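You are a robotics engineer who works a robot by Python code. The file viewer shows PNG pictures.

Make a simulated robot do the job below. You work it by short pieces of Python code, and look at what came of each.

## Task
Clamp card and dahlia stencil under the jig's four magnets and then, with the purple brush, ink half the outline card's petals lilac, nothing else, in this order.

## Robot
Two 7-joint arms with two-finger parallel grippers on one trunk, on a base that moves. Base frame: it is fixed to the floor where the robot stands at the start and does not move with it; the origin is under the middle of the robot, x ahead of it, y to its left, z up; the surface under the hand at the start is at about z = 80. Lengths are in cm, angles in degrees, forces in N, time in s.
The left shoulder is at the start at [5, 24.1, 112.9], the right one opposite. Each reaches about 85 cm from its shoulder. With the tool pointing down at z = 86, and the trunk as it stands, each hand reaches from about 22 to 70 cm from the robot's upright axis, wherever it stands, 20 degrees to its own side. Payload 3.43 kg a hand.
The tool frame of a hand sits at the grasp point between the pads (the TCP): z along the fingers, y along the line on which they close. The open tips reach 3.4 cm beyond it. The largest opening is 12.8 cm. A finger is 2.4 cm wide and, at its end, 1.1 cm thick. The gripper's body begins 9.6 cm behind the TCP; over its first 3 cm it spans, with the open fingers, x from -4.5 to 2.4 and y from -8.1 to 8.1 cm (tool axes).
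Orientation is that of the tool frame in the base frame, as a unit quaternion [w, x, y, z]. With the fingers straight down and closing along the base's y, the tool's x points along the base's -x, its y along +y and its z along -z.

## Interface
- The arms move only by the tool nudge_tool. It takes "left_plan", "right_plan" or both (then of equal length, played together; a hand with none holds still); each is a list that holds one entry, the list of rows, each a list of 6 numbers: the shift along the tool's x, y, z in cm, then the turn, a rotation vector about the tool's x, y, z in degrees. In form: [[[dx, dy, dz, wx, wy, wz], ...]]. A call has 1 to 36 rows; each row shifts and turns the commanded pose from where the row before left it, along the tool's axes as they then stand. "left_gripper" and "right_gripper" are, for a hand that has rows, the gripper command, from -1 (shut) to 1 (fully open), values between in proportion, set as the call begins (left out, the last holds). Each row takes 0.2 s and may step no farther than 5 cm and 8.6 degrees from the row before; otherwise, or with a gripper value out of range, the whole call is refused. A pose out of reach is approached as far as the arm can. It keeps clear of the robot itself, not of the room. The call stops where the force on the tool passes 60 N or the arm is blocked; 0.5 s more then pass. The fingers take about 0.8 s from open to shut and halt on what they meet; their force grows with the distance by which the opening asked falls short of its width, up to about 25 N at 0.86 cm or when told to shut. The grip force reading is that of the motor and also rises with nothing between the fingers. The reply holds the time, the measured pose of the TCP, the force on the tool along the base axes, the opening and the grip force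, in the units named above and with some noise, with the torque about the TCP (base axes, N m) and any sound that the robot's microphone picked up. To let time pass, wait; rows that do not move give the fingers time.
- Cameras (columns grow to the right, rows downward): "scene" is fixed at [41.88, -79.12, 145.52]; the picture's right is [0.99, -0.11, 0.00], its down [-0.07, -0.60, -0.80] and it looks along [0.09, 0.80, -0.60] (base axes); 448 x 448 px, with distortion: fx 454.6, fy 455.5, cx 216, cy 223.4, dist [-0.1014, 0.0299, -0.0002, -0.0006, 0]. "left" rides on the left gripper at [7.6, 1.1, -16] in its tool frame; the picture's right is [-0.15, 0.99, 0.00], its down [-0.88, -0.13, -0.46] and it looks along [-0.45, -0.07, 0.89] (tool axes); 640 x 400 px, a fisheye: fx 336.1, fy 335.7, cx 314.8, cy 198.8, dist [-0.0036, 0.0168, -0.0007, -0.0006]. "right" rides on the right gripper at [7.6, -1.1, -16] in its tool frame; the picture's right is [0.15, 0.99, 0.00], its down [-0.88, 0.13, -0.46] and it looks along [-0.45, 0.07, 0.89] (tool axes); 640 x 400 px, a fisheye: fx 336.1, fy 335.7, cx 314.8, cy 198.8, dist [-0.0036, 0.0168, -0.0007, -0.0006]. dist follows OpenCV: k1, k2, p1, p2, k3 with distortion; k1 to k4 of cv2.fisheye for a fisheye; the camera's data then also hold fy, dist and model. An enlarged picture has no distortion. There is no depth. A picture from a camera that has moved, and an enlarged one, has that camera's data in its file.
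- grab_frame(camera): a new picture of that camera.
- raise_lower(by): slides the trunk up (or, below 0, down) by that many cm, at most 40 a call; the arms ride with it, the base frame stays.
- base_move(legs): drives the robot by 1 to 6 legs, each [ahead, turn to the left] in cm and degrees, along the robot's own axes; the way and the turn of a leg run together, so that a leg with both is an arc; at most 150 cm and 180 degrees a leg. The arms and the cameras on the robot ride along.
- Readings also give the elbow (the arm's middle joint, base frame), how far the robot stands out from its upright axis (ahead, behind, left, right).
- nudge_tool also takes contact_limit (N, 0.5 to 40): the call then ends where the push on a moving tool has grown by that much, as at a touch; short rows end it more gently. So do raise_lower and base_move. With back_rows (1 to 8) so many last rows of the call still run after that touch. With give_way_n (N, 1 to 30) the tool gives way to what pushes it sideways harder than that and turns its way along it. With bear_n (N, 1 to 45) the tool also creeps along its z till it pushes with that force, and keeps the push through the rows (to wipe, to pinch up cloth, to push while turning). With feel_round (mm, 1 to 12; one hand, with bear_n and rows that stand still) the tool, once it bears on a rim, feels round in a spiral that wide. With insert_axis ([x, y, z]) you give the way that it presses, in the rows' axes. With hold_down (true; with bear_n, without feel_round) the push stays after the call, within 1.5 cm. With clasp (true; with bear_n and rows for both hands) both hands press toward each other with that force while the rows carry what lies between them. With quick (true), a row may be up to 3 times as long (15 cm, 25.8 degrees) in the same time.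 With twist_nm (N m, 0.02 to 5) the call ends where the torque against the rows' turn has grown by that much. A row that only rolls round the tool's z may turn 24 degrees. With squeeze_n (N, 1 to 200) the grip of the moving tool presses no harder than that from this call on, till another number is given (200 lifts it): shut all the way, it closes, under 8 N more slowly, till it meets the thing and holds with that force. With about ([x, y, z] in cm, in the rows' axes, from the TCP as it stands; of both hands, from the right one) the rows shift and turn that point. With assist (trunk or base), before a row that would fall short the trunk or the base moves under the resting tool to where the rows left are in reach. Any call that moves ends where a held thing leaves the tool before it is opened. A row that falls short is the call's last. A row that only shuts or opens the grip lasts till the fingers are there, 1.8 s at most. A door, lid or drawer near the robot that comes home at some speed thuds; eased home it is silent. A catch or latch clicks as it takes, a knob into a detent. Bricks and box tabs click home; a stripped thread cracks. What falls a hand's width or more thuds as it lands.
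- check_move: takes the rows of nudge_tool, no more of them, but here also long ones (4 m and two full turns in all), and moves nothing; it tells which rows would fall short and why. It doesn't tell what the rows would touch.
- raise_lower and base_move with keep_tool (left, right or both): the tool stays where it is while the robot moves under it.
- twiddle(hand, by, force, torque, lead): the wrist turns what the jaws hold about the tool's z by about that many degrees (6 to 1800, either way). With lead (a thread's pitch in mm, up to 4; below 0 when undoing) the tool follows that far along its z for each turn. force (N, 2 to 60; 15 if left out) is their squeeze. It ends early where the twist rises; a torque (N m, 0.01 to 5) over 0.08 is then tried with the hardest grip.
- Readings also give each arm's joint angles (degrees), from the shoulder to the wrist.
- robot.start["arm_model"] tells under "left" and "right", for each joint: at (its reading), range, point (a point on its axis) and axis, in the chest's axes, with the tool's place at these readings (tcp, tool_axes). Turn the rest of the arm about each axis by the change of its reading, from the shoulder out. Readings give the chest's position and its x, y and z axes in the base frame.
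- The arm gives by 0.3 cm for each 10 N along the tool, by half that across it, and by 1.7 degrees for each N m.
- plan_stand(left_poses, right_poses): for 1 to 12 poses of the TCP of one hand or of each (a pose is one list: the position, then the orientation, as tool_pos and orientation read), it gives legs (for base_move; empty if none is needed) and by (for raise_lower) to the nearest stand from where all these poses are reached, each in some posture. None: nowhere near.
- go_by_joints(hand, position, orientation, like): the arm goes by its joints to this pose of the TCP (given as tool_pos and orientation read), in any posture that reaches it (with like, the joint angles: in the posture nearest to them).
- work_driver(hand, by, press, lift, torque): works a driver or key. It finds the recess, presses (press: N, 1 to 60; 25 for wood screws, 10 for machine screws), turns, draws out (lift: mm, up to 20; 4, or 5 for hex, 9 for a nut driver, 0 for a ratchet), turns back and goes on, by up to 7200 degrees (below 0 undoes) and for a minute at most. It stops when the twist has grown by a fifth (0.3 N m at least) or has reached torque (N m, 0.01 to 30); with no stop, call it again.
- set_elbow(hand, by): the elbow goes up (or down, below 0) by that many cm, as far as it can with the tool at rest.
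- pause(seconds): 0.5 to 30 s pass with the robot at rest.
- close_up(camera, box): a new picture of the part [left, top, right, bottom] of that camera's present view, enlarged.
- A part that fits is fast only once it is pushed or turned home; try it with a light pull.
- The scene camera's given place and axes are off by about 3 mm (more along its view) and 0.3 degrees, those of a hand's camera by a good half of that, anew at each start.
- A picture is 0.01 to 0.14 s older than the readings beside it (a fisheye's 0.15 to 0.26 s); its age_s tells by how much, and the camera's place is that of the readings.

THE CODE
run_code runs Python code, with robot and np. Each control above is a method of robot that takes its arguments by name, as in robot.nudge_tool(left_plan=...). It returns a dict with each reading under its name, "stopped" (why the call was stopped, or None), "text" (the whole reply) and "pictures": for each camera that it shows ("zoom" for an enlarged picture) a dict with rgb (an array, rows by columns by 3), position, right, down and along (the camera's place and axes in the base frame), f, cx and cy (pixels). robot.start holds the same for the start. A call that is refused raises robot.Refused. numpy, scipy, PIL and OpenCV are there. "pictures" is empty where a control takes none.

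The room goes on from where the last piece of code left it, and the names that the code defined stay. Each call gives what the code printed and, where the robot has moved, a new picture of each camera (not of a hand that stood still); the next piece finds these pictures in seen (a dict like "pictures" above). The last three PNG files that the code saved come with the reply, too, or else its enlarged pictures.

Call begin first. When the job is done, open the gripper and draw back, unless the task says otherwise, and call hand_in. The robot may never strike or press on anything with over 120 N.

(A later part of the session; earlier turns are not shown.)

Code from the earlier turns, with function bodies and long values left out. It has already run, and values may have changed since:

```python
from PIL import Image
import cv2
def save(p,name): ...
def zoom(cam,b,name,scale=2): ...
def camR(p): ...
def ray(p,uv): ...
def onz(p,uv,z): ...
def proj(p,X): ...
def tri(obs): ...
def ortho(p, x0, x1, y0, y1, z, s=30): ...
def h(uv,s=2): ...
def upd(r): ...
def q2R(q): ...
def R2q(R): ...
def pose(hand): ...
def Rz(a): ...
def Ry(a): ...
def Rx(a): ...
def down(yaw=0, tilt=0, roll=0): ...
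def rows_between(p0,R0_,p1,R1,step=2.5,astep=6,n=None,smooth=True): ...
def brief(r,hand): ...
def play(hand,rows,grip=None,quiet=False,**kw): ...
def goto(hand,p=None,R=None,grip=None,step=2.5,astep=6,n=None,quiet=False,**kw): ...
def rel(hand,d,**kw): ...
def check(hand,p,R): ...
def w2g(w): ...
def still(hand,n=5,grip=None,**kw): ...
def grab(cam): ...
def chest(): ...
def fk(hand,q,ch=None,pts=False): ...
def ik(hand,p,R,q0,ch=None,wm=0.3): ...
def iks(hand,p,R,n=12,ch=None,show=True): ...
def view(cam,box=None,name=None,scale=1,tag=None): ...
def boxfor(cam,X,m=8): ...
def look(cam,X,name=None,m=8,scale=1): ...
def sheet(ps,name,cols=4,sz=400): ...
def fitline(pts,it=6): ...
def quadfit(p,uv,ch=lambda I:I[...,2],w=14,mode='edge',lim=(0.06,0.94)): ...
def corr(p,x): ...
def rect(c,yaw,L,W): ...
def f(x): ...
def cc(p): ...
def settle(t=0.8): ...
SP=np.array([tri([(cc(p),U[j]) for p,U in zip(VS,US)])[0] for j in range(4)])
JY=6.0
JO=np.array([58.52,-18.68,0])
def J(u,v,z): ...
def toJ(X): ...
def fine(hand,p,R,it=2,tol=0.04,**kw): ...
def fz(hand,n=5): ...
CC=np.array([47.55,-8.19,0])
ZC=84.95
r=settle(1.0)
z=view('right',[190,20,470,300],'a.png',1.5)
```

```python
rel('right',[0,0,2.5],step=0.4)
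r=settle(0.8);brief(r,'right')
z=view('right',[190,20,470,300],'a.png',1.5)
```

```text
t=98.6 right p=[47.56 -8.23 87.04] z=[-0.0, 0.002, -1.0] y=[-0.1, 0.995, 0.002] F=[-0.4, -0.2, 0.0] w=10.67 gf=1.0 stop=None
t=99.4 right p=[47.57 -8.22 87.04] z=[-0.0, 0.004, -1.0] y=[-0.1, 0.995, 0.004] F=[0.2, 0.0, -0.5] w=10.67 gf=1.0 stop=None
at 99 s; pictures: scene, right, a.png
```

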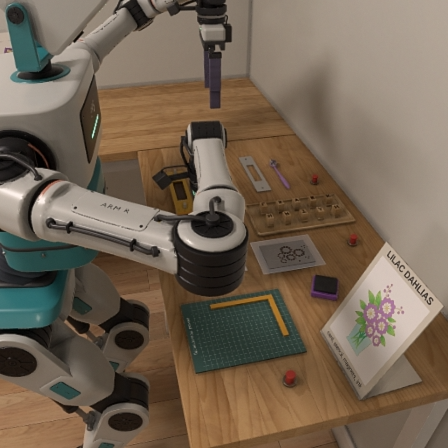

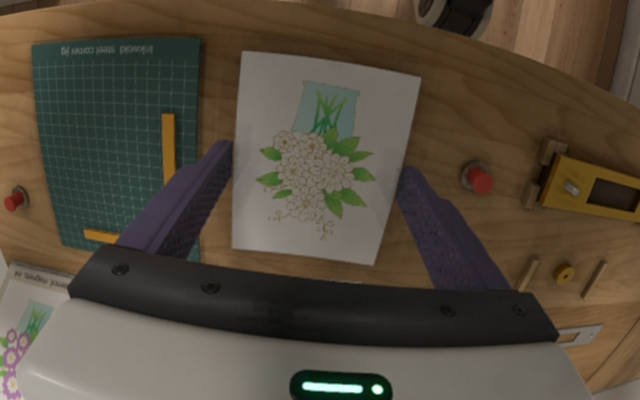

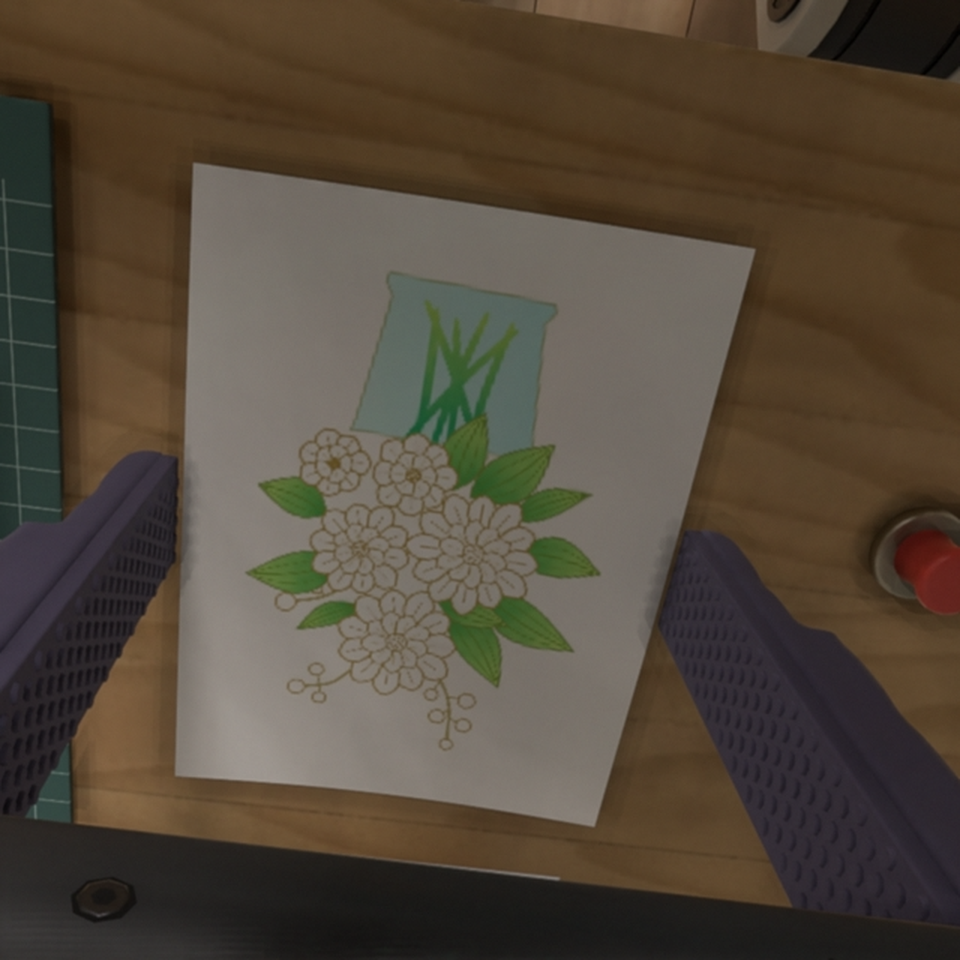

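```python
goto('right',J(-7.7,-7.0,87.0),down(JY),step=1.2)
fine('right',J(-7.7,-7.0,85.2),down(JY),step=0.4,it=1)
z=view('right',[190,20,470,300],'a.png',1.5)
z=view('scene',[185,275,305,395],'b.png',2)
```

```text
t=103.3 right p=[ 51.58 -26.47  87.14] z=[-0.002, -0.002, -1.0] y=[-0.11, 0.994, -0.002] F=[0.2, 0.8, 0.4] w=10.67 gf=1.0 stop=None
t=106.6 right p=[ 51.68 -26.39  85.22] z=[0.006, -0.002, -1.0] y=[-0.11, 0.994, -0.002] F=[0.9, 0.2, 1.1] w=10.67 gf=1.1 stop=None
at 107 s; pictures: scene, right, a.png, b.png
```

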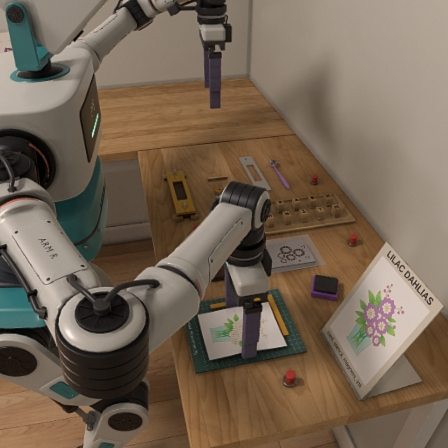

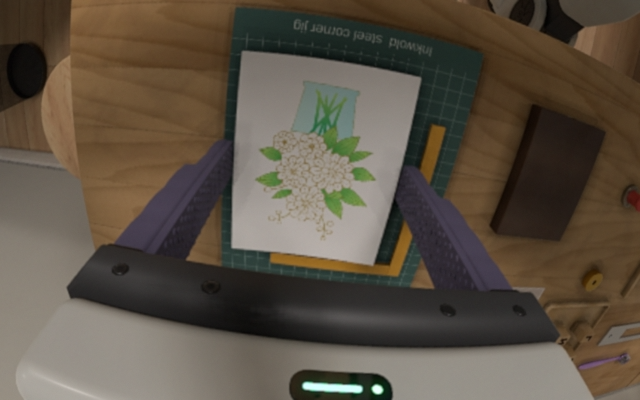

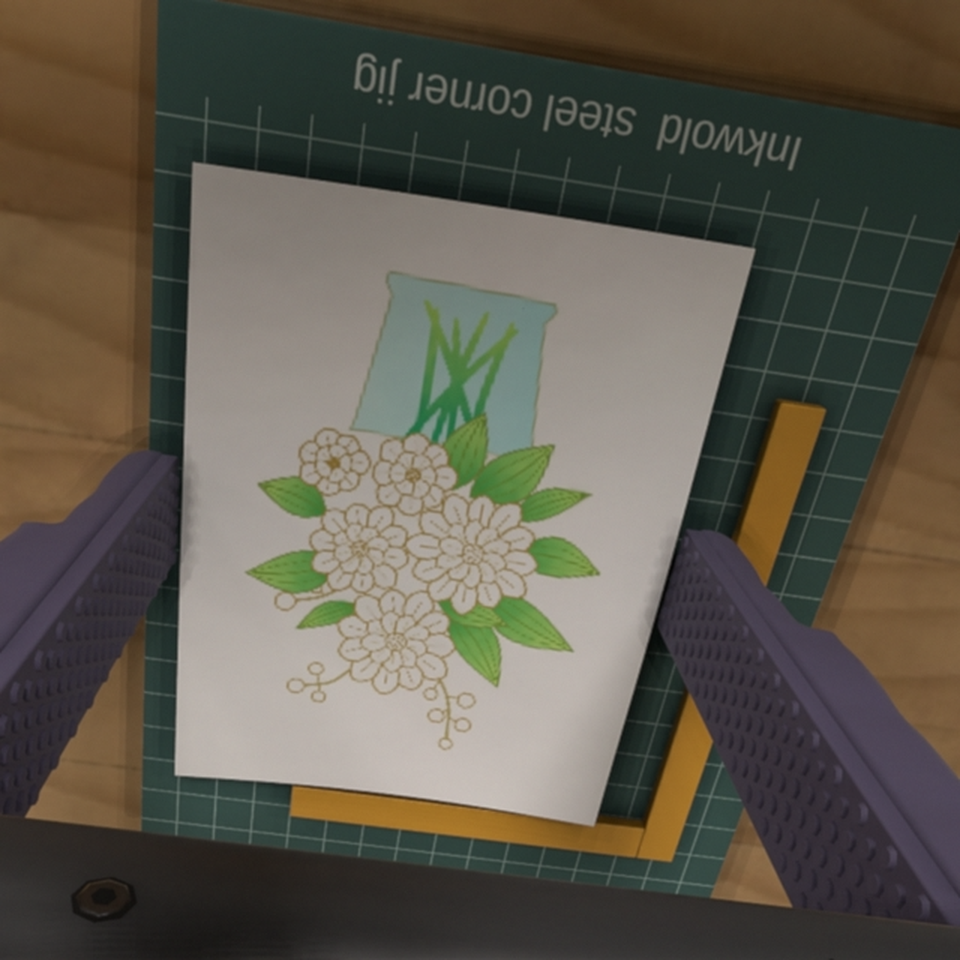

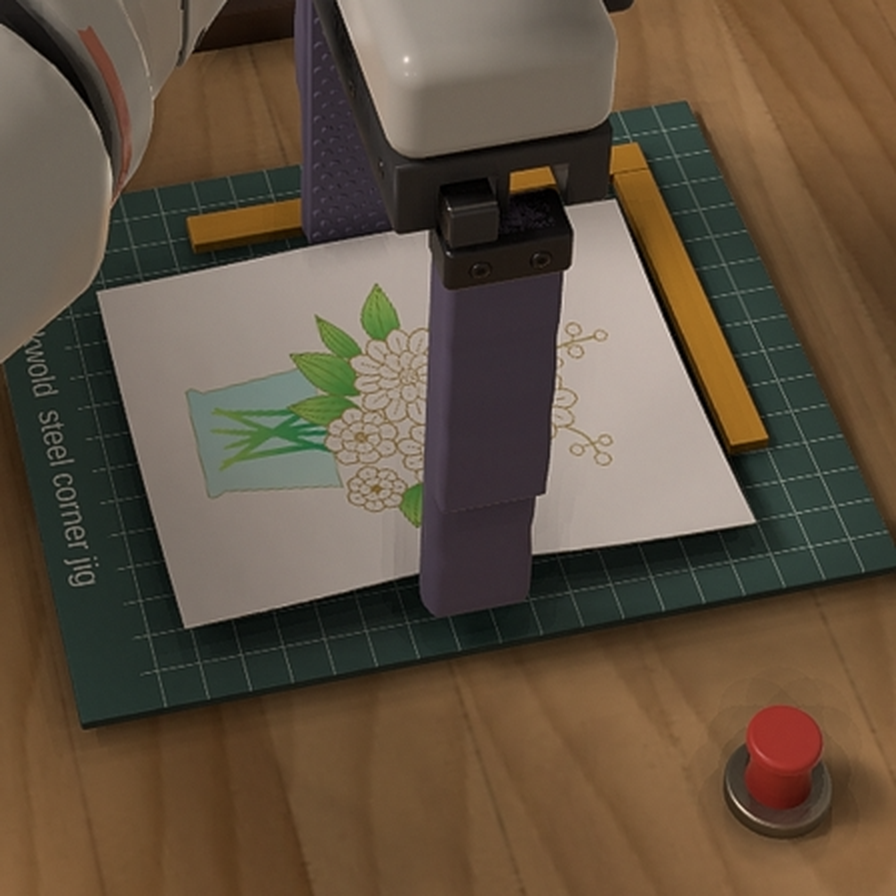

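```python
goto('right',J(-7.7,-7.0,84.22),down(JY),step=0.2)
r=settle(0.6);brief(r,'right')
z=view('right',[190,20,470,300],'a.png',1)
still('right',5,grip=w2g(11.3))
z=view('right',[190,20,470,300],'b.png',1)
rel('right',[0,0,4],step=0.6)
settle()
z=view('right',[190,0,470,280],'c.png',1.5)
```

```text
t=108.3 right p=[ 51.38 -26.54  84.22] z=[-0.002, 0.006, -1.0] y=[-0.102, 0.995, 0.006] F=[-0.9, 0.3, 0.7] w=10.7 gf=1.6 stop=None
t=108.9 right p=[ 51.45 -26.46  84.23] z=[-0.002, 0.008, -1.0] y=[-0.104, 0.995, 0.008] F=[0.4, 0.2, -0.3] w=10.7 gf=2.2 stop=None
t=110.5 right p=[ 51.45 -26.46  84.23] z=[-0.002, 0.008, -1.0] y=[-0.104, 0.995, 0.008] F=[0.0, -0.5, 0.1] w=11.32 gf=0.0 stop=None
t=112.8 right p=[ 51.35 -26.58  88.12] z=[-0.002, 0.008, -1.0] y=[-0.102, 0.995, 0.008] F=[0.0, -0.1, -0.8] w=11.32 gf=0.0 stop=None
at 114 s; pictures: scene, right, a.png, b.png, c.png
```

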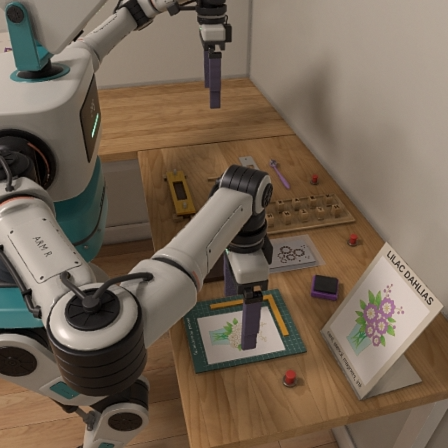

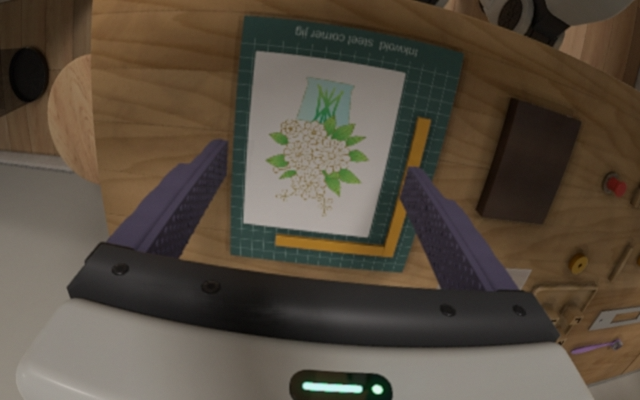

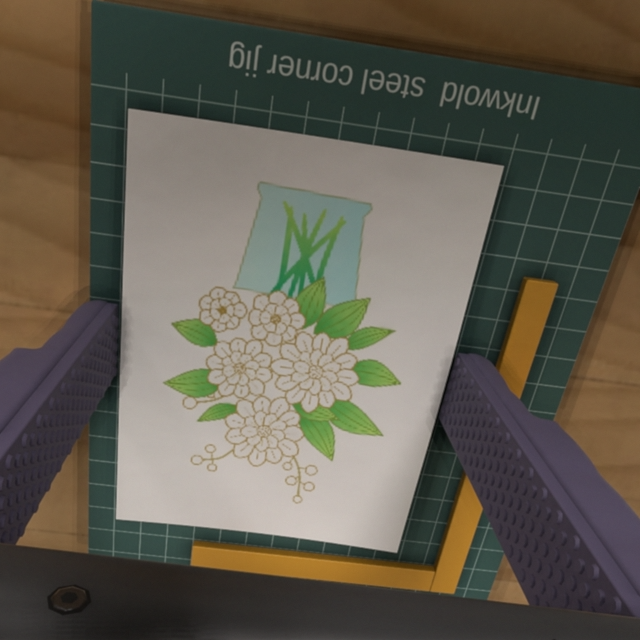

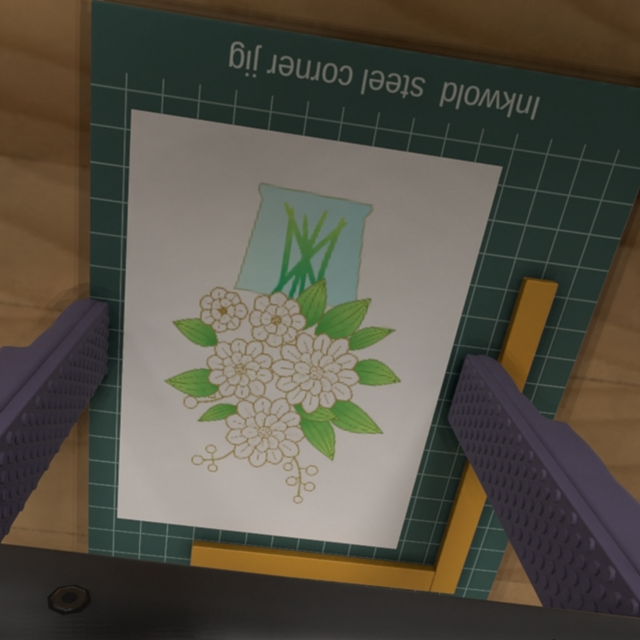

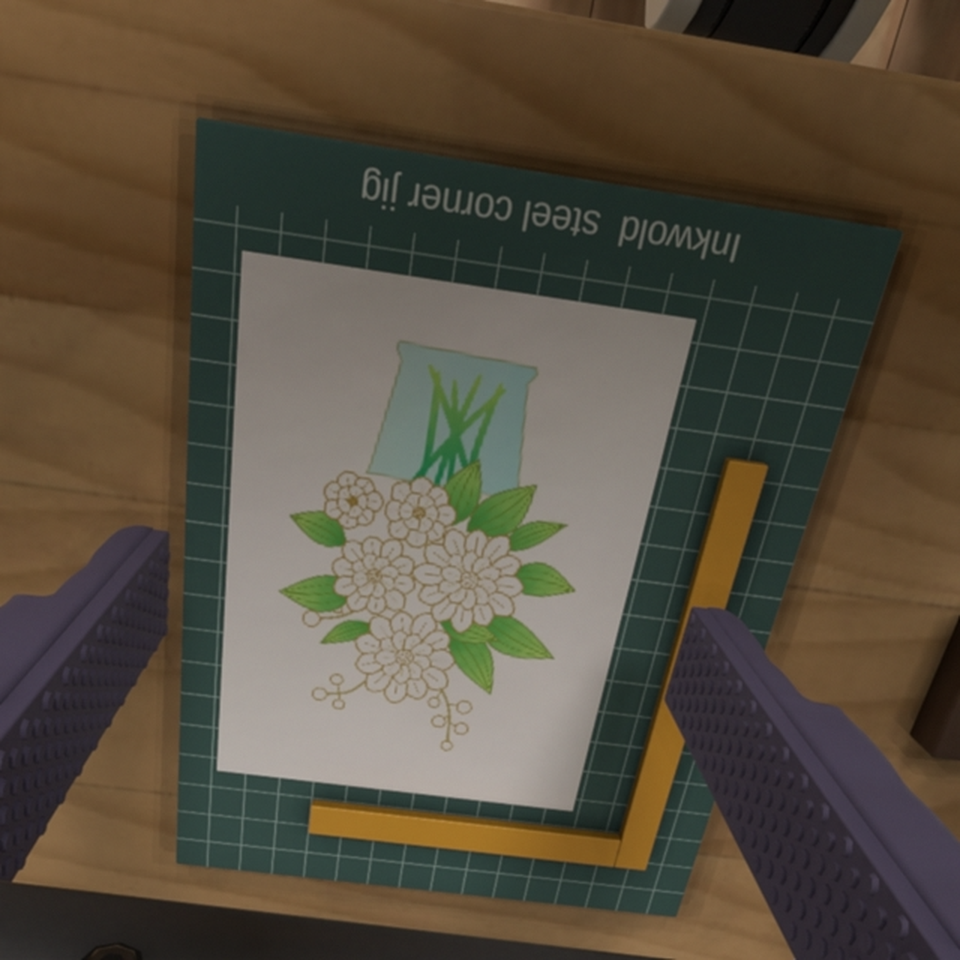

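```python
ZMAT=80.46
def orthoJ(p,u0,u1,v0,v1,z=ZMAT,s=50,H=None):
    us=u1-(np.arange(int((u1-u0)*s))+0.5)/s; vs=v1-(np.arange(int((v1-v0)*s))+0.5)/s
    U,Vv=np.meshgrid(us,vs,indexing='ij')
    X=JO+np.c_[U.ravel(),Vv.ravel(),np.zeros(U.size)]@Rz(JY).T+[0,0,z]
    uv=proj(cc(p),X).astype(np.float32)
    return cv2.remap(np.asarray(p['rgb']).astype(np.uint8),uv[:,0].reshape(U.shape),uv[:,1].reshape(U.shape),cv2.INTER_CUBIC)
def Jrect(u0,u1,v0,v1,z=ZMAT): return np.array([J(u0,v1,z),J(u1,v1,z),J(u1,v0,z),J(u0,v0,z)])
p=cc(z)
C,Q=quadfit(p,proj(p,Jrect(-14.7,-0.8,-12.3,-1.6)),w=12);C,Q=quadfit(p,C,w=4);print(Q)
print('card',toJ(onz(p,C,ZMAT+0.04)))
M,Q=quadfit(p,np.array([[901,230],[678,916],[177,862],[197,118]])/1.5,ch=lambda I:I[...,1]-I[...,0],w=4);print(Q)
print('mat',toJ(onz(p,M,ZMAT)))
im=orthoJ(z,-18,4,-14.5,3.5); 
cv2.line(im,(0,200),(900,200),(255,0,0),1);cv2.line(im,(175,0),(175,1100),(255,0,0),1)
Image.fromarray(im).save('a.png')
```

```text
[np.float64(1.0), np.float64(1.0), np.float64(1.0), np.float64(1.0)]
card [[-14.57  -1.54  80.5 ]
 [ -0.68  -1.6   80.5 ]
 [ -0.7  -12.24  80.5 ]
 [-14.59 -12.21  80.5 ]]
[np.float64(0.8), np.float64(1.0), np.float64(1.0), np.float64(1.0)]
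mat [[-17.03   2.64  80.46]
 [  2.86   2.54  80.46]
 [  2.83 -13.35  80.46]
 [-17.06 -13.33  80.46]]
at 114 s; pictures: a.png
```

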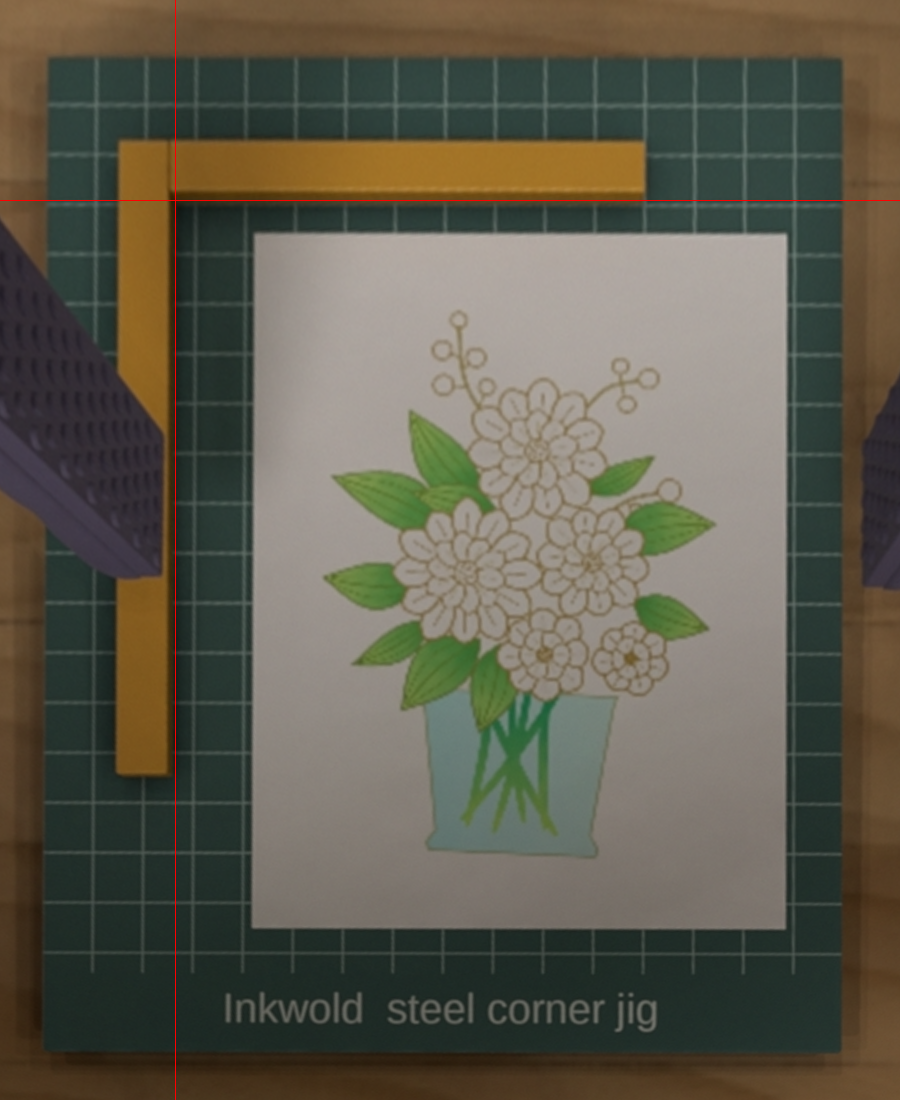

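```python
def drag(hand,d,n,bear=2.5,yaw=0):
    p0,R0_=pose(hand); dv=R0_.T@(Rz(JY)@np.array([d[0],d[1],0]))/n
    rows=[[float(dv[0]),float(dv[1]),0,0,0,-yaw/n]]*n+[[0]*6]*2
    return play(hand,rows,bear_n=bear)
still('right',5,grip=w2g(6.0),squeeze_n=200)
fine('right',J(-7.0,-6.9,84.5),down(JY),step=0.8,it=1)
r=play('right',[[0,0,0.06,0,0,0]]*16,contact_limit=2.0)
r=still('right',5,bear_n=2.5)
P0=pose('right')[0]
r=drag('right',[0.5,1.3],12)
print(toJ(pose('right')[0])-toJ(P0))
settle(0.5)
z=view('right',[190,20,470,300],'b.png',1)
Image.fromarray(orthoJ(z,-18,4,-14.5,3.5)).save('a.png')
```

```text
t=115.1 right p=[ 51.36 -26.57  88.1 ] z=[-0.004, 0.006, -1.0] y=[-0.102, 0.995, 0.006] F=[0.2, 0.2, -0.9] w=6.03 gf=0.2 stop=None
t=118.5 right p=[ 52.19 -26.28  84.68] z=[0.004, -0.004, -1.0] y=[-0.102, 0.995, -0.004] F=[1.2, -0.5, -0.1] w=6.03 gf=0.0 stop=None
t=121.7 right p=[ 52.35 -26.4   83.92] z=[0.004, -0.004, -1.0] y=[-0.102, 0.995, -0.004] F=[1.0, 0.2, 0.2] w=6.03 gf=0.1 stop=stopped in row 14 (right hand): the force on the tool changed by as much as was asked; the commanded pose now lies on the row's line, as far along as the tool got
t=122.9 right p=[ 52.34 -26.36  83.9 ] z=[-0.004, -0.0, -1.0] y=[-0.102, 0.995, 0.0] F=[0.3, -0.5, 3.5] w=6.03 gf=0.2 stop=None
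t=125.9 right p=[ 52.6  -25.    83.87] z=[-0.004, -0.0, -1.0] y=[-0.102, 0.995, 0.0] F=[-0.1, -0.2, 3.7] w=6.03 gf=0.4 stop=None
[ 0.4   1.33 -0.03]
at 126 s; pictures: scene, right, b.png, a.png
```

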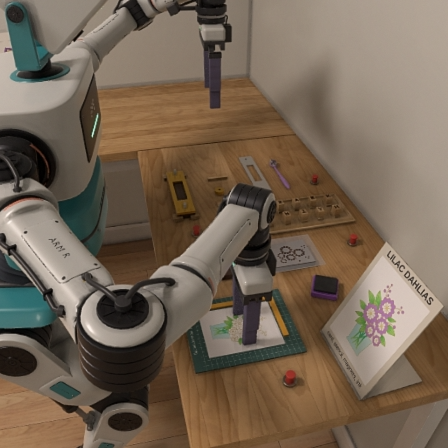

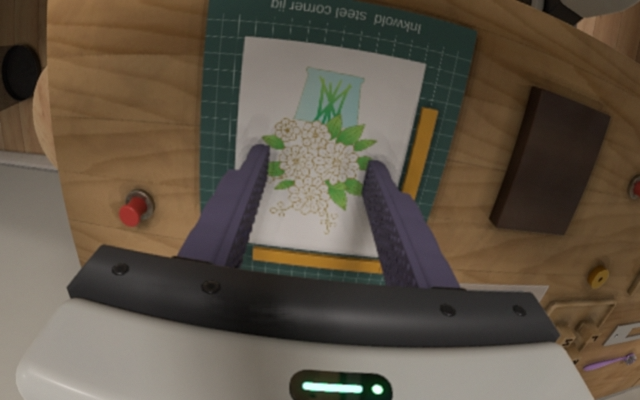

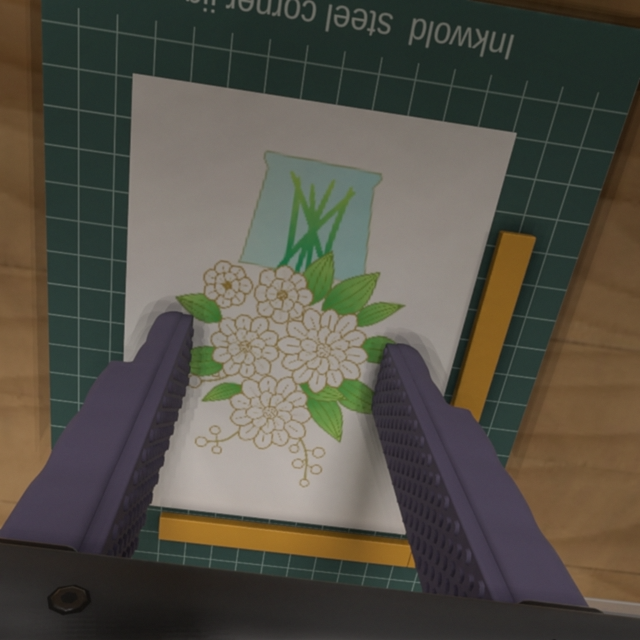

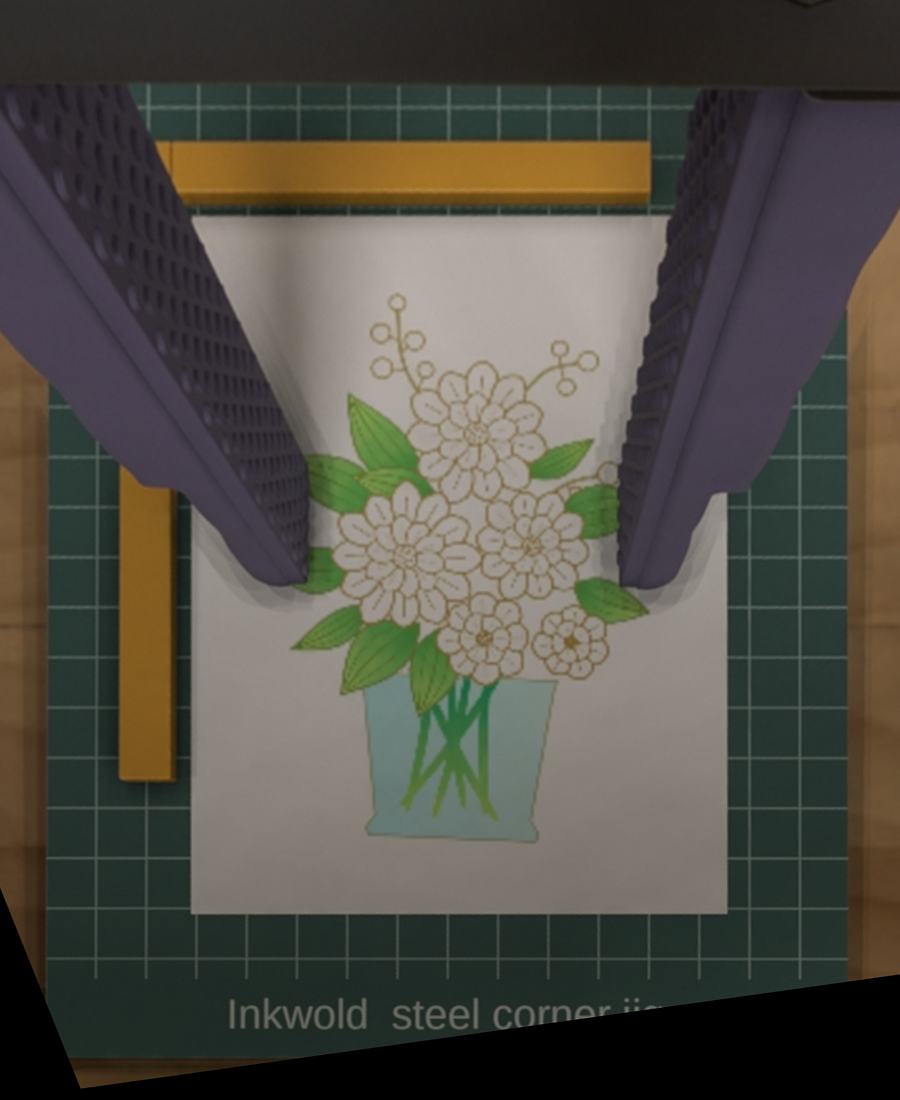

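```python
P0=pose('right')[0]
r=drag('right',[0.26,0.30],5,bear=2)
print(toJ(pose('right')[0])-toJ(P0))
settle(0.5)
z=view('right',[190,20,470,300],'b.png',1)
Image.fromarray(orthoJ(z,-18,4,-14.5,3.5)).save('a.png')
```

```text
t=128.0 right p=[ 52.96 -24.7   83.99] z=[-0.004, -0.0, -1.0] y=[-0.102, 0.995, 0.0] F=[-1.1, -2.2, 2.5] w=5.99 gf=0.1 stop=None
[0.39 0.26 0.12]
at 129 s; pictures: scene, right, b.png, a.png
```

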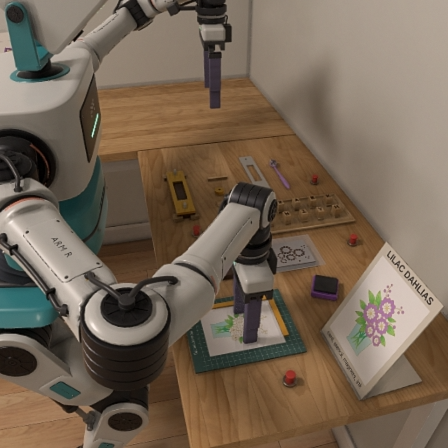

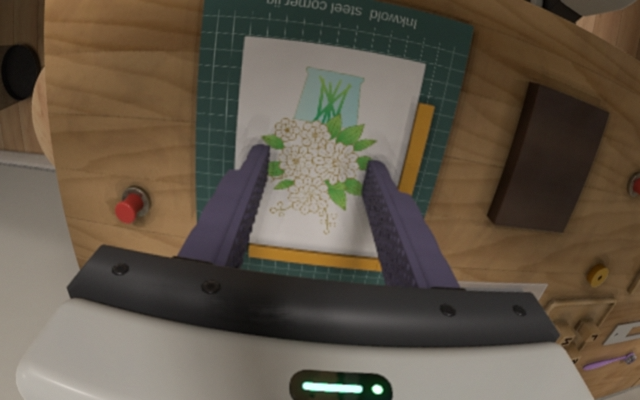

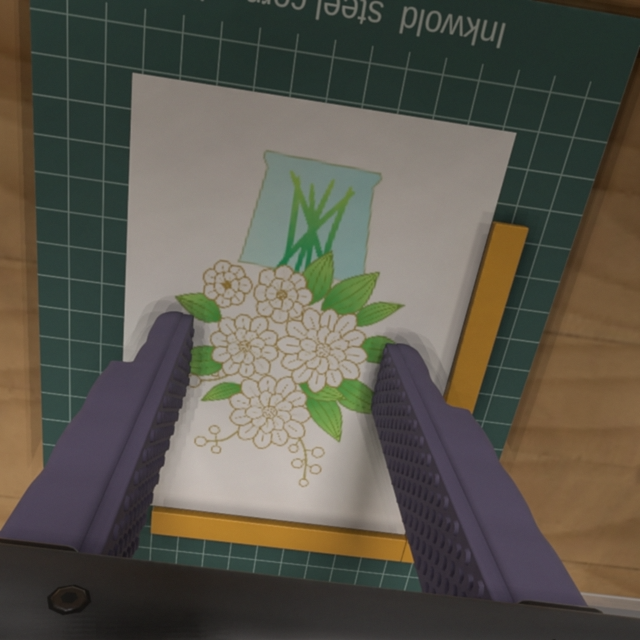

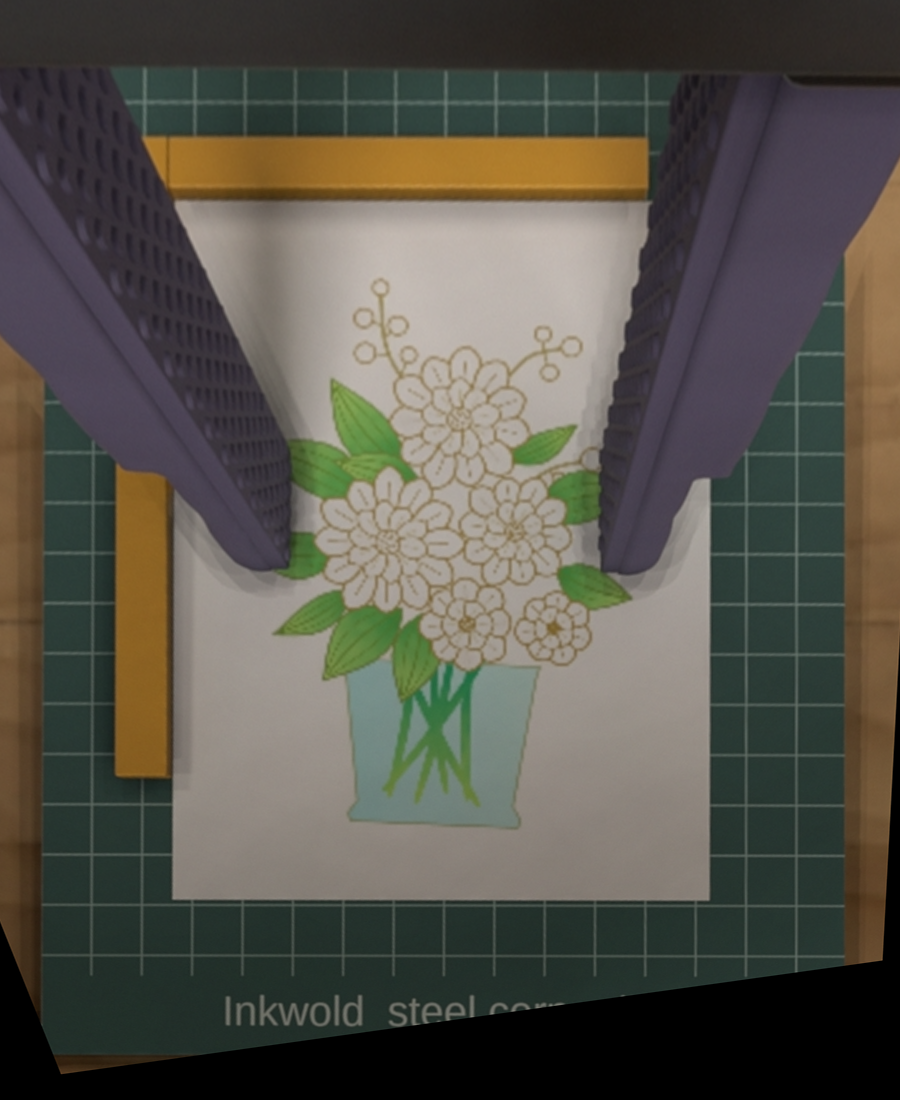

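```python
play('right',[[0,0,-0.1,0,0,0]]*3+[[0,0,-0.5,0,0,0]]*4)
goto('right',J(-4.5,-5.4,88),down(JY),grip=1)
settle()
z=look('right',Jrect(-14.5,1,-11.2,1),'b.png')
CARD1=z
Image.fromarray(orthoJ(z,-15,1.5,-11.5,1.5,s=70)).save('a.png')
p=cc(z);C,Q=quadfit(p,proj(p,Jrect(-14,-0.05,-10.7,-0.05)),w=8);C,Q=quadfit(p,C,w=4);print(Q)
print('card',toJ(onz(p,C,ZMAT+0.04)))
z=look('right',Jrect(-3,1,-3,1),'c.png')
```

```text
t=130.2 right p=[ 52.81 -24.71  86.17] z=[-0.004, -0.0, -1.0] y=[-0.102, 0.995, 0.0] F=[-0.8, -0.4, 0.1] w=6.02 gf=0.1 stop=None
t=131.2 right p=[ 54.72 -24.31  88.1 ] z=[0.0, 0.0, -1.0] y=[-0.112, 0.994, 0.0] F=[-0.1, 0.4, 0.0] w=12.78 gf=0.0 stop=None
[np.float64(1.0), np.float64(1.0), np.float64(1.0), np.float64(1.0)]
card [[-14.02  -0.    80.5 ]
 [ -0.04  -0.02  80.5 ]
 [ -0.03 -10.73  80.5 ]
 [-14.01 -10.74  80.5 ]]
at 132 s; pictures: scene, right, b.png, a.png, c.png
```

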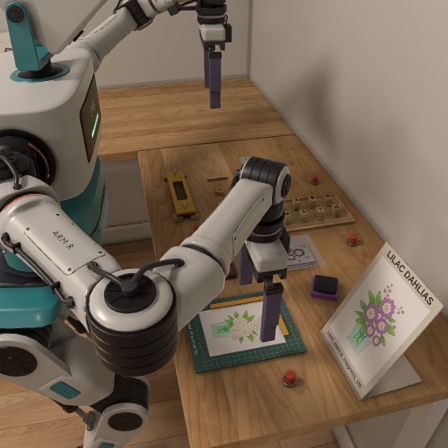

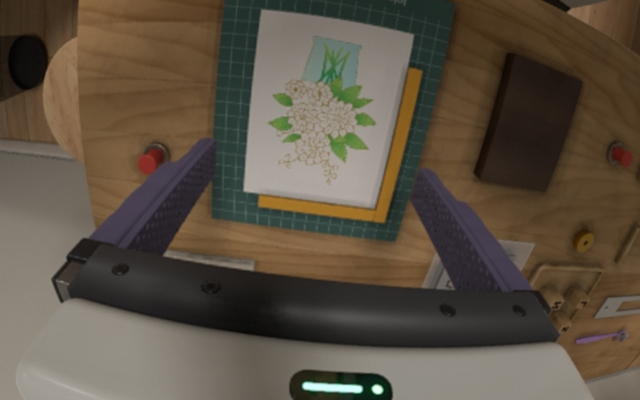

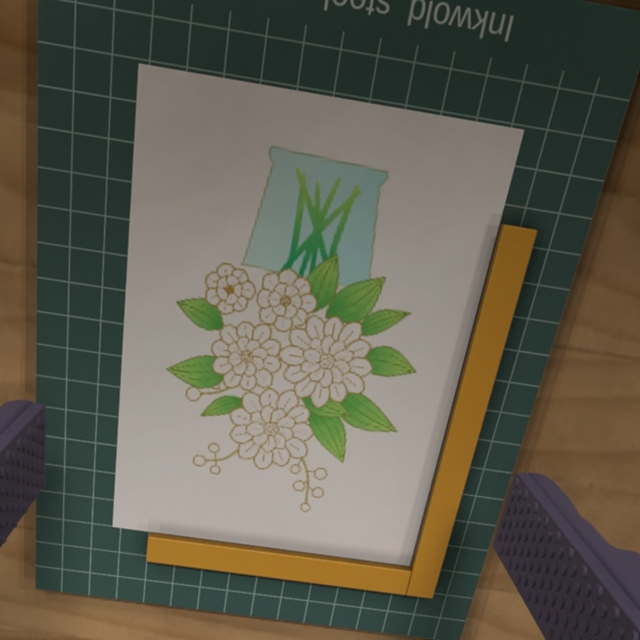

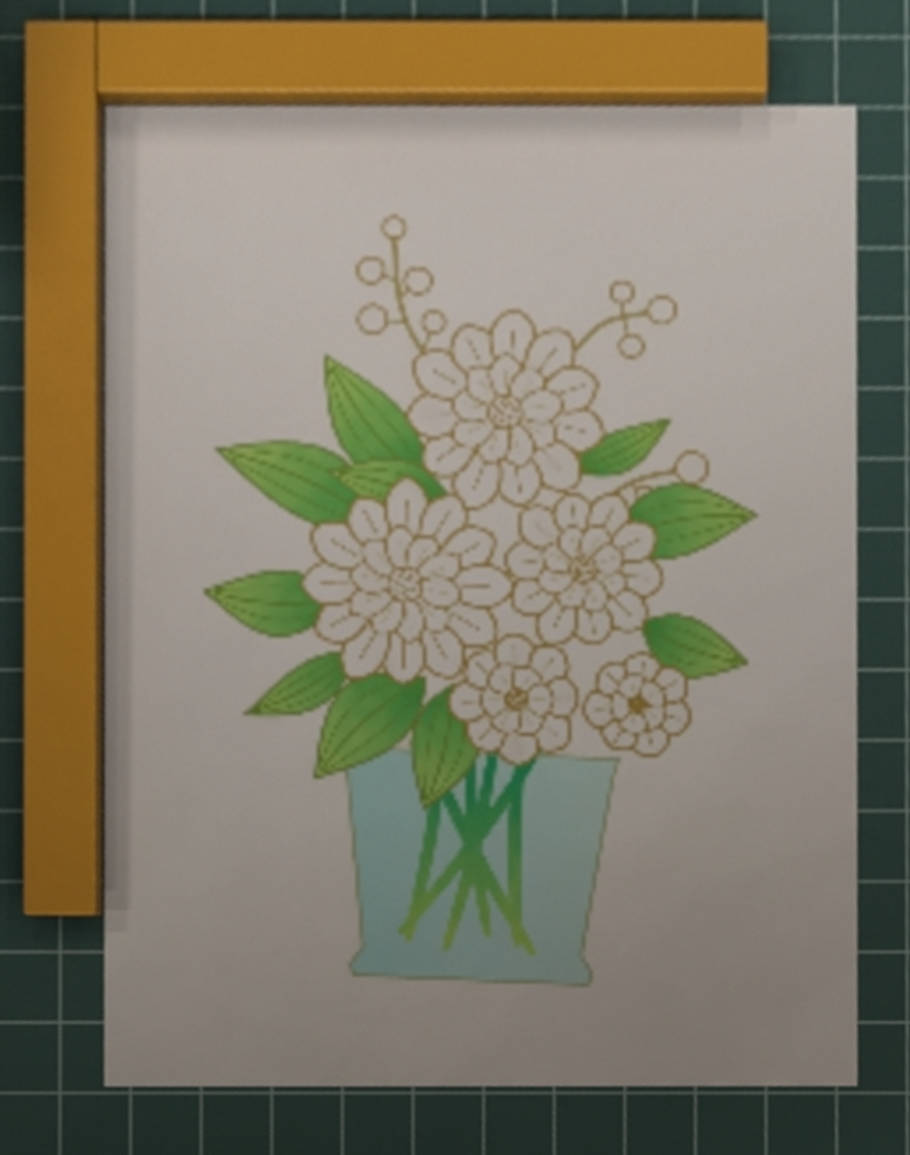

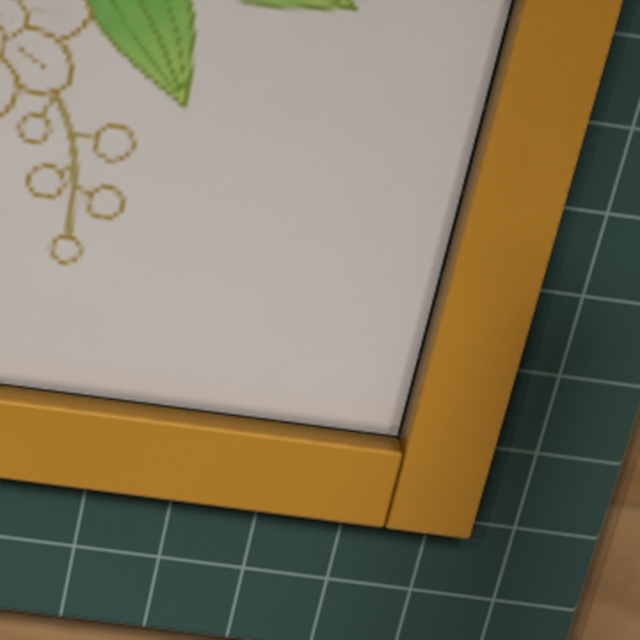

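```python
goto('right',[65,-6.3,89],down(JY),grip=1)
settle()
z=look('right',SP*[1,1,0]+[0,0,81.55],'a.png',scale=1.5); STEN0=z
p=cc(z);C,Q=quadfit(p,proj(p,SP*[1,1,0]+[0,0,81.55]),w=10);C,Q=quadfit(p,C,w=4);print(Q)
X=onz(p,C,81.55);print(X,X.mean(0),np.linalg.norm(X-np.roll(X,1,0),axis=1),np.degrees(np.arctan2(*(X[1]-X[0]+X[2]-X[3])[[1,0]])))
SC=X.mean(0)*[1,1,0]; SY=np.degrees(np.arctan2(*(X[1]-X[0]+X[2]-X[3])[[1,0]]))
still('right',5,grip=w2g(3))
fine('right',SC+[-2.5,0,85.6],down(SY),it=1,step=1)
r=play('right',[[0,0,0.05,0,0,0]]*20,contact_limit=2.0)
F,T,P=fz('right'); print(F,T,P)
play('right',[[0,0,-0.1,0,0,0]]*3+[[0,0,-0.5,0,0,0]]*4)
```

```text
t=134.7 right p=[64.97 -6.5  89.14] z=[-0.002, -0.0, -1.0] y=[-0.102, 0.995, 0.0] F=[-0.9, 0.1, -0.8] w=12.78 gf=0.2 stop=None
[np.float64(1.0), np.float64(1.0), np.float64(1.0), np.float64(1.0)]
[[ 57.6   -1.63  81.55]
 [ 71.38  -0.22  81.55]
 [ 72.48 -10.77  81.55]
 [ 58.71 -12.21  81.55]] [65.04 -6.21 81.55] [10.64 13.85 10.61 13.85] 5.93056095555835
t=137.6 right p=[64.96 -6.53 89.11] z=[0.0, 0.0, -1.0] y=[-0.102, 0.995, 0.0] F=[0.0, -0.3, -0.2] w=2.99 gf=0.1 stop=None
t=140.9 right p=[62.47 -6.15 85.49] z=[0.0, 0.0, -1.0] y=[-0.102, 0.995, 0.0] F=[0.2, -0.3, 0.0] w=2.99 gf=0.0 stop=None
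t=144.9 right p=[62.58 -6.29 84.85] z=[0.0, 0.0, -1.0] y=[-0.102, 0.995, 0.0] F=[-0.3, 0.4, 0.1] w=2.99 gf=0.1 stop=stopped in row 17 (right hand): the force on the tool changed by as much as was asked; the commanded pose now lies on the row's line, as far along as the tool got
[ 0.3  1.  -0.2] [-0.03 -0.02 -0.02] [62.58 -6.3  84.85]
t=147.8 right p=[62.56 -6.33 87.13] z=[-0.0, 0.002, -1.0] y=[-0.102, 0.995, 0.002] F=[-1.2, -0.3, -0.7] w=2.99 gf=0.1 stop=None
at 148 s; pictures: scene, right, a.png
```

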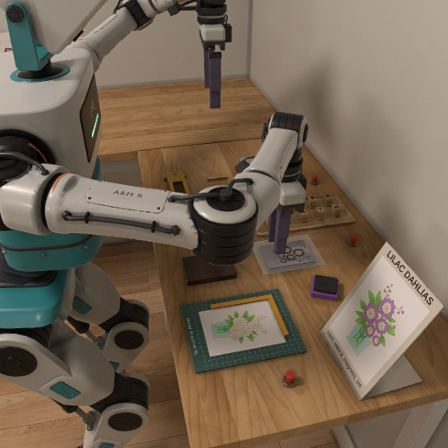

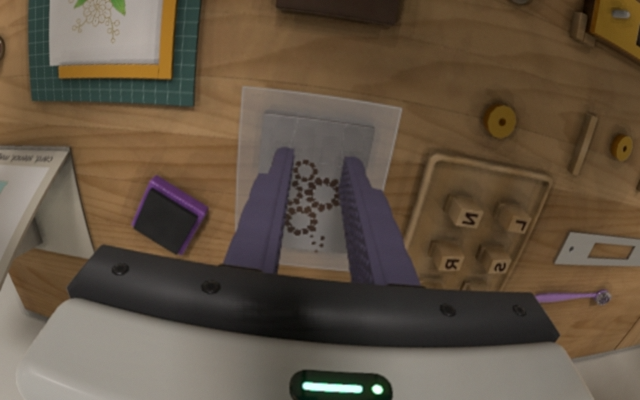

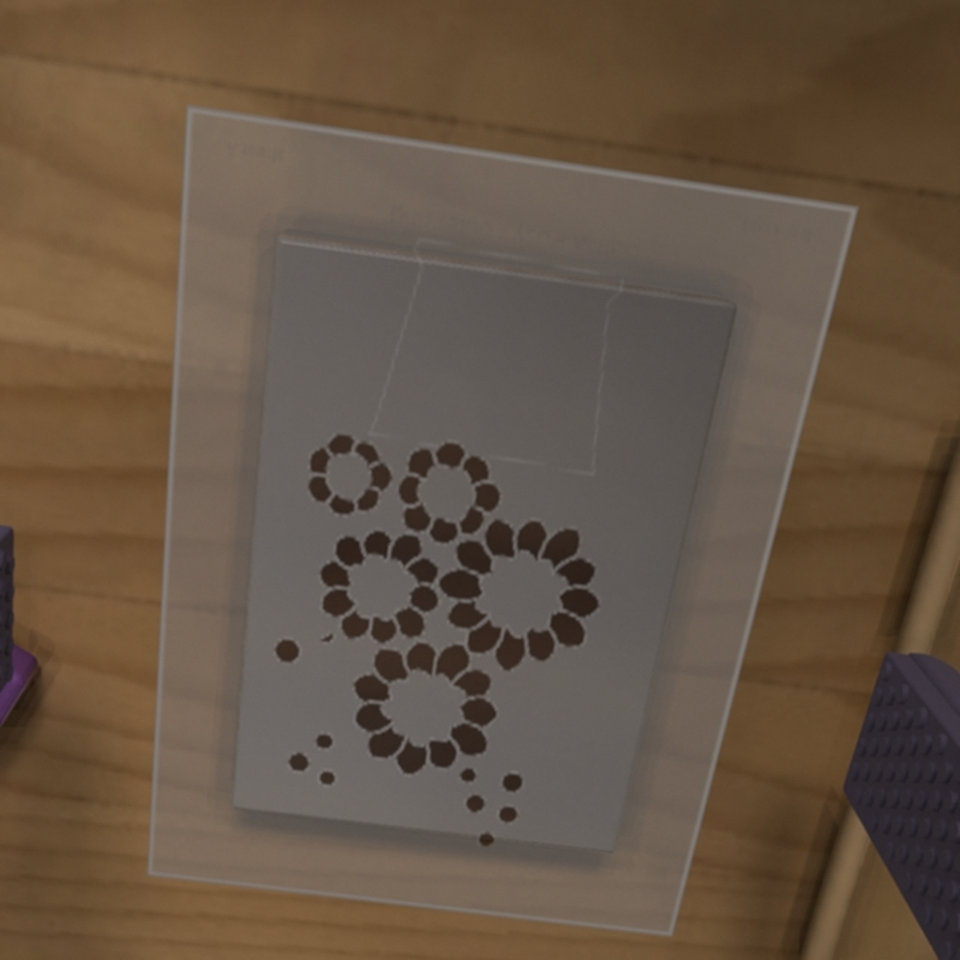

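```python
still('right',5,grip=w2g(11.8))
fine('right',SC+[0,0,85.8],down(SY),it=1,step=0.8)
fine('right',SC+[0,0,84.48],down(SY),step=0.3)
z=view('right',[190,20,470,300],'a.png',1.5)
```

```text
t=150.0 right p=[62.57 -6.33 87.14] z=[0.002, 0.002, -1.0] y=[-0.108, 0.994, 0.002] F=[0.0, -0.3, -0.6] w=11.81 gf=0.1 stop=None
t=153.1 right p=[65.16 -6.19 85.84] z=[-0.002, -0.008, -1.0] y=[-0.1, 0.995, -0.008] F=[-0.9, 0.3, -0.6] w=11.81 gf=0.0 stop=None
t=157.3 right p=[65.22 -6.43 84.48] z=[0.006, -0.006, -1.0] y=[-0.108, 0.994, -0.006] F=[0.6, -0.1, 0.6] w=11.81 gf=0.1 stop=None
at 157 s; pictures: scene, right, a.png
```

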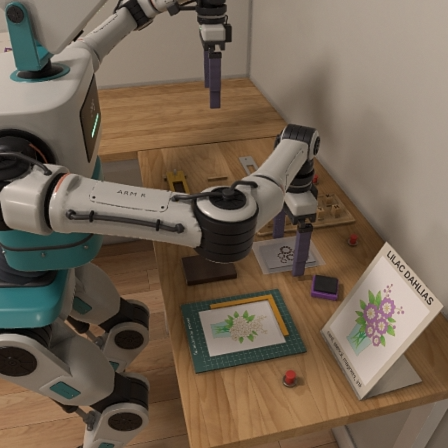

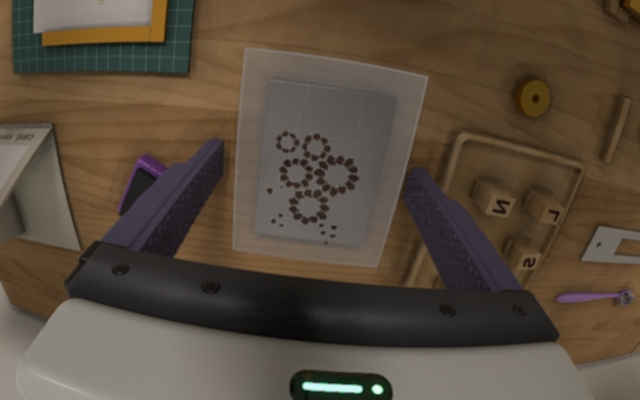

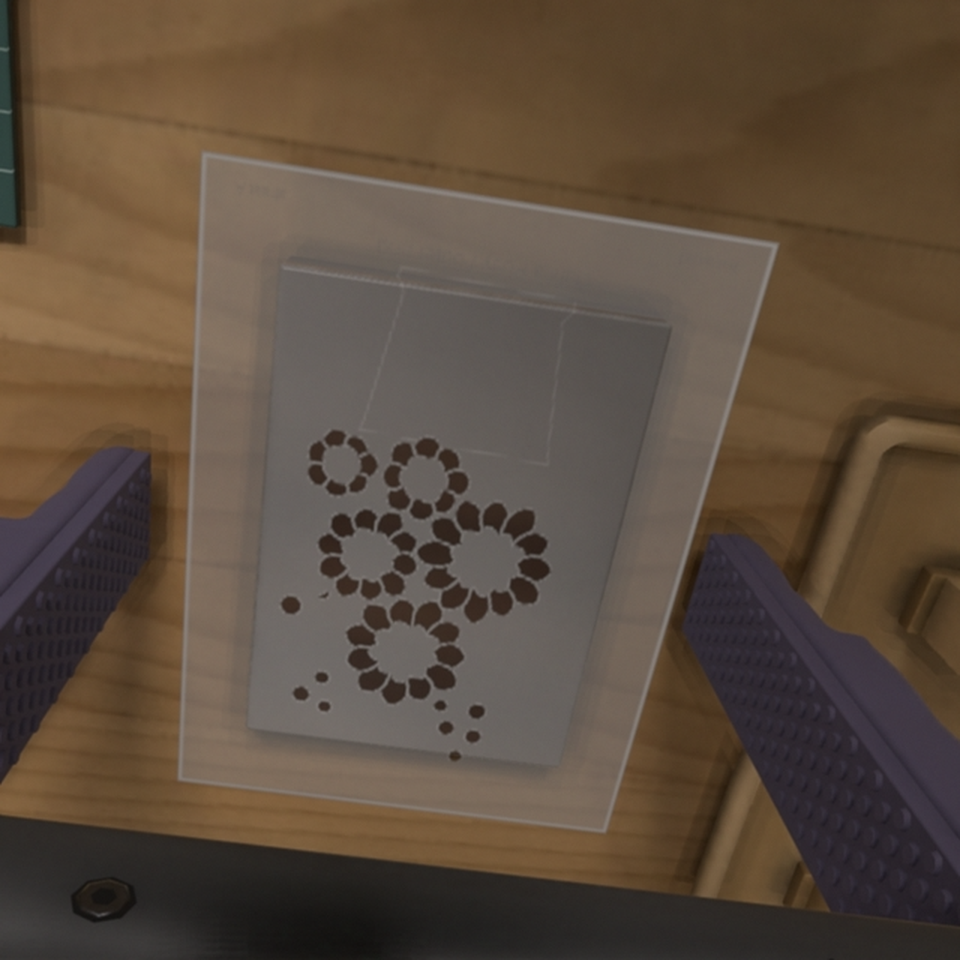

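```python
rel('right',[-0.1,0.15,0],n=3); settle(0.5)
r=still('right',8,grip=w2g(10.6),squeeze_n=3)
r=settle(1.0);brief(r,'right')
z=view('right',[190,20,470,300],'a.png',1.5)
z=view('scene',[245,215,329,299],'b.png',2)
```

```text
t=158.0 right p=[65.02 -6.18 84.56] z=[0.006, -0.006, -1.0] y=[-0.108, 0.994, -0.006] F=[0.1, -0.3, -0.6] w=11.81 gf=0.1 stop=None
t=162.3 right p=[65.01 -6.05 84.52] z=[0.006, -0.006, -1.0] y=[-0.11, 0.994, -0.006] F=[0.7, -1.2, 0.3] w=10.62 gf=0.6 stop=stopped in row 8 (right hand): the held thing left the tool; the commanded pose is now the measured one
t=163.3 right p=[65.01 -6.05 84.52] z=[0.006, -0.006, -1.0] y=[-0.11, 0.994, -0.006] F=[0.3, 0.2, -0.1] w=11.99 gf=0.1 stop=None
at 164 s; pictures: scene, right, a.png, b.png
```

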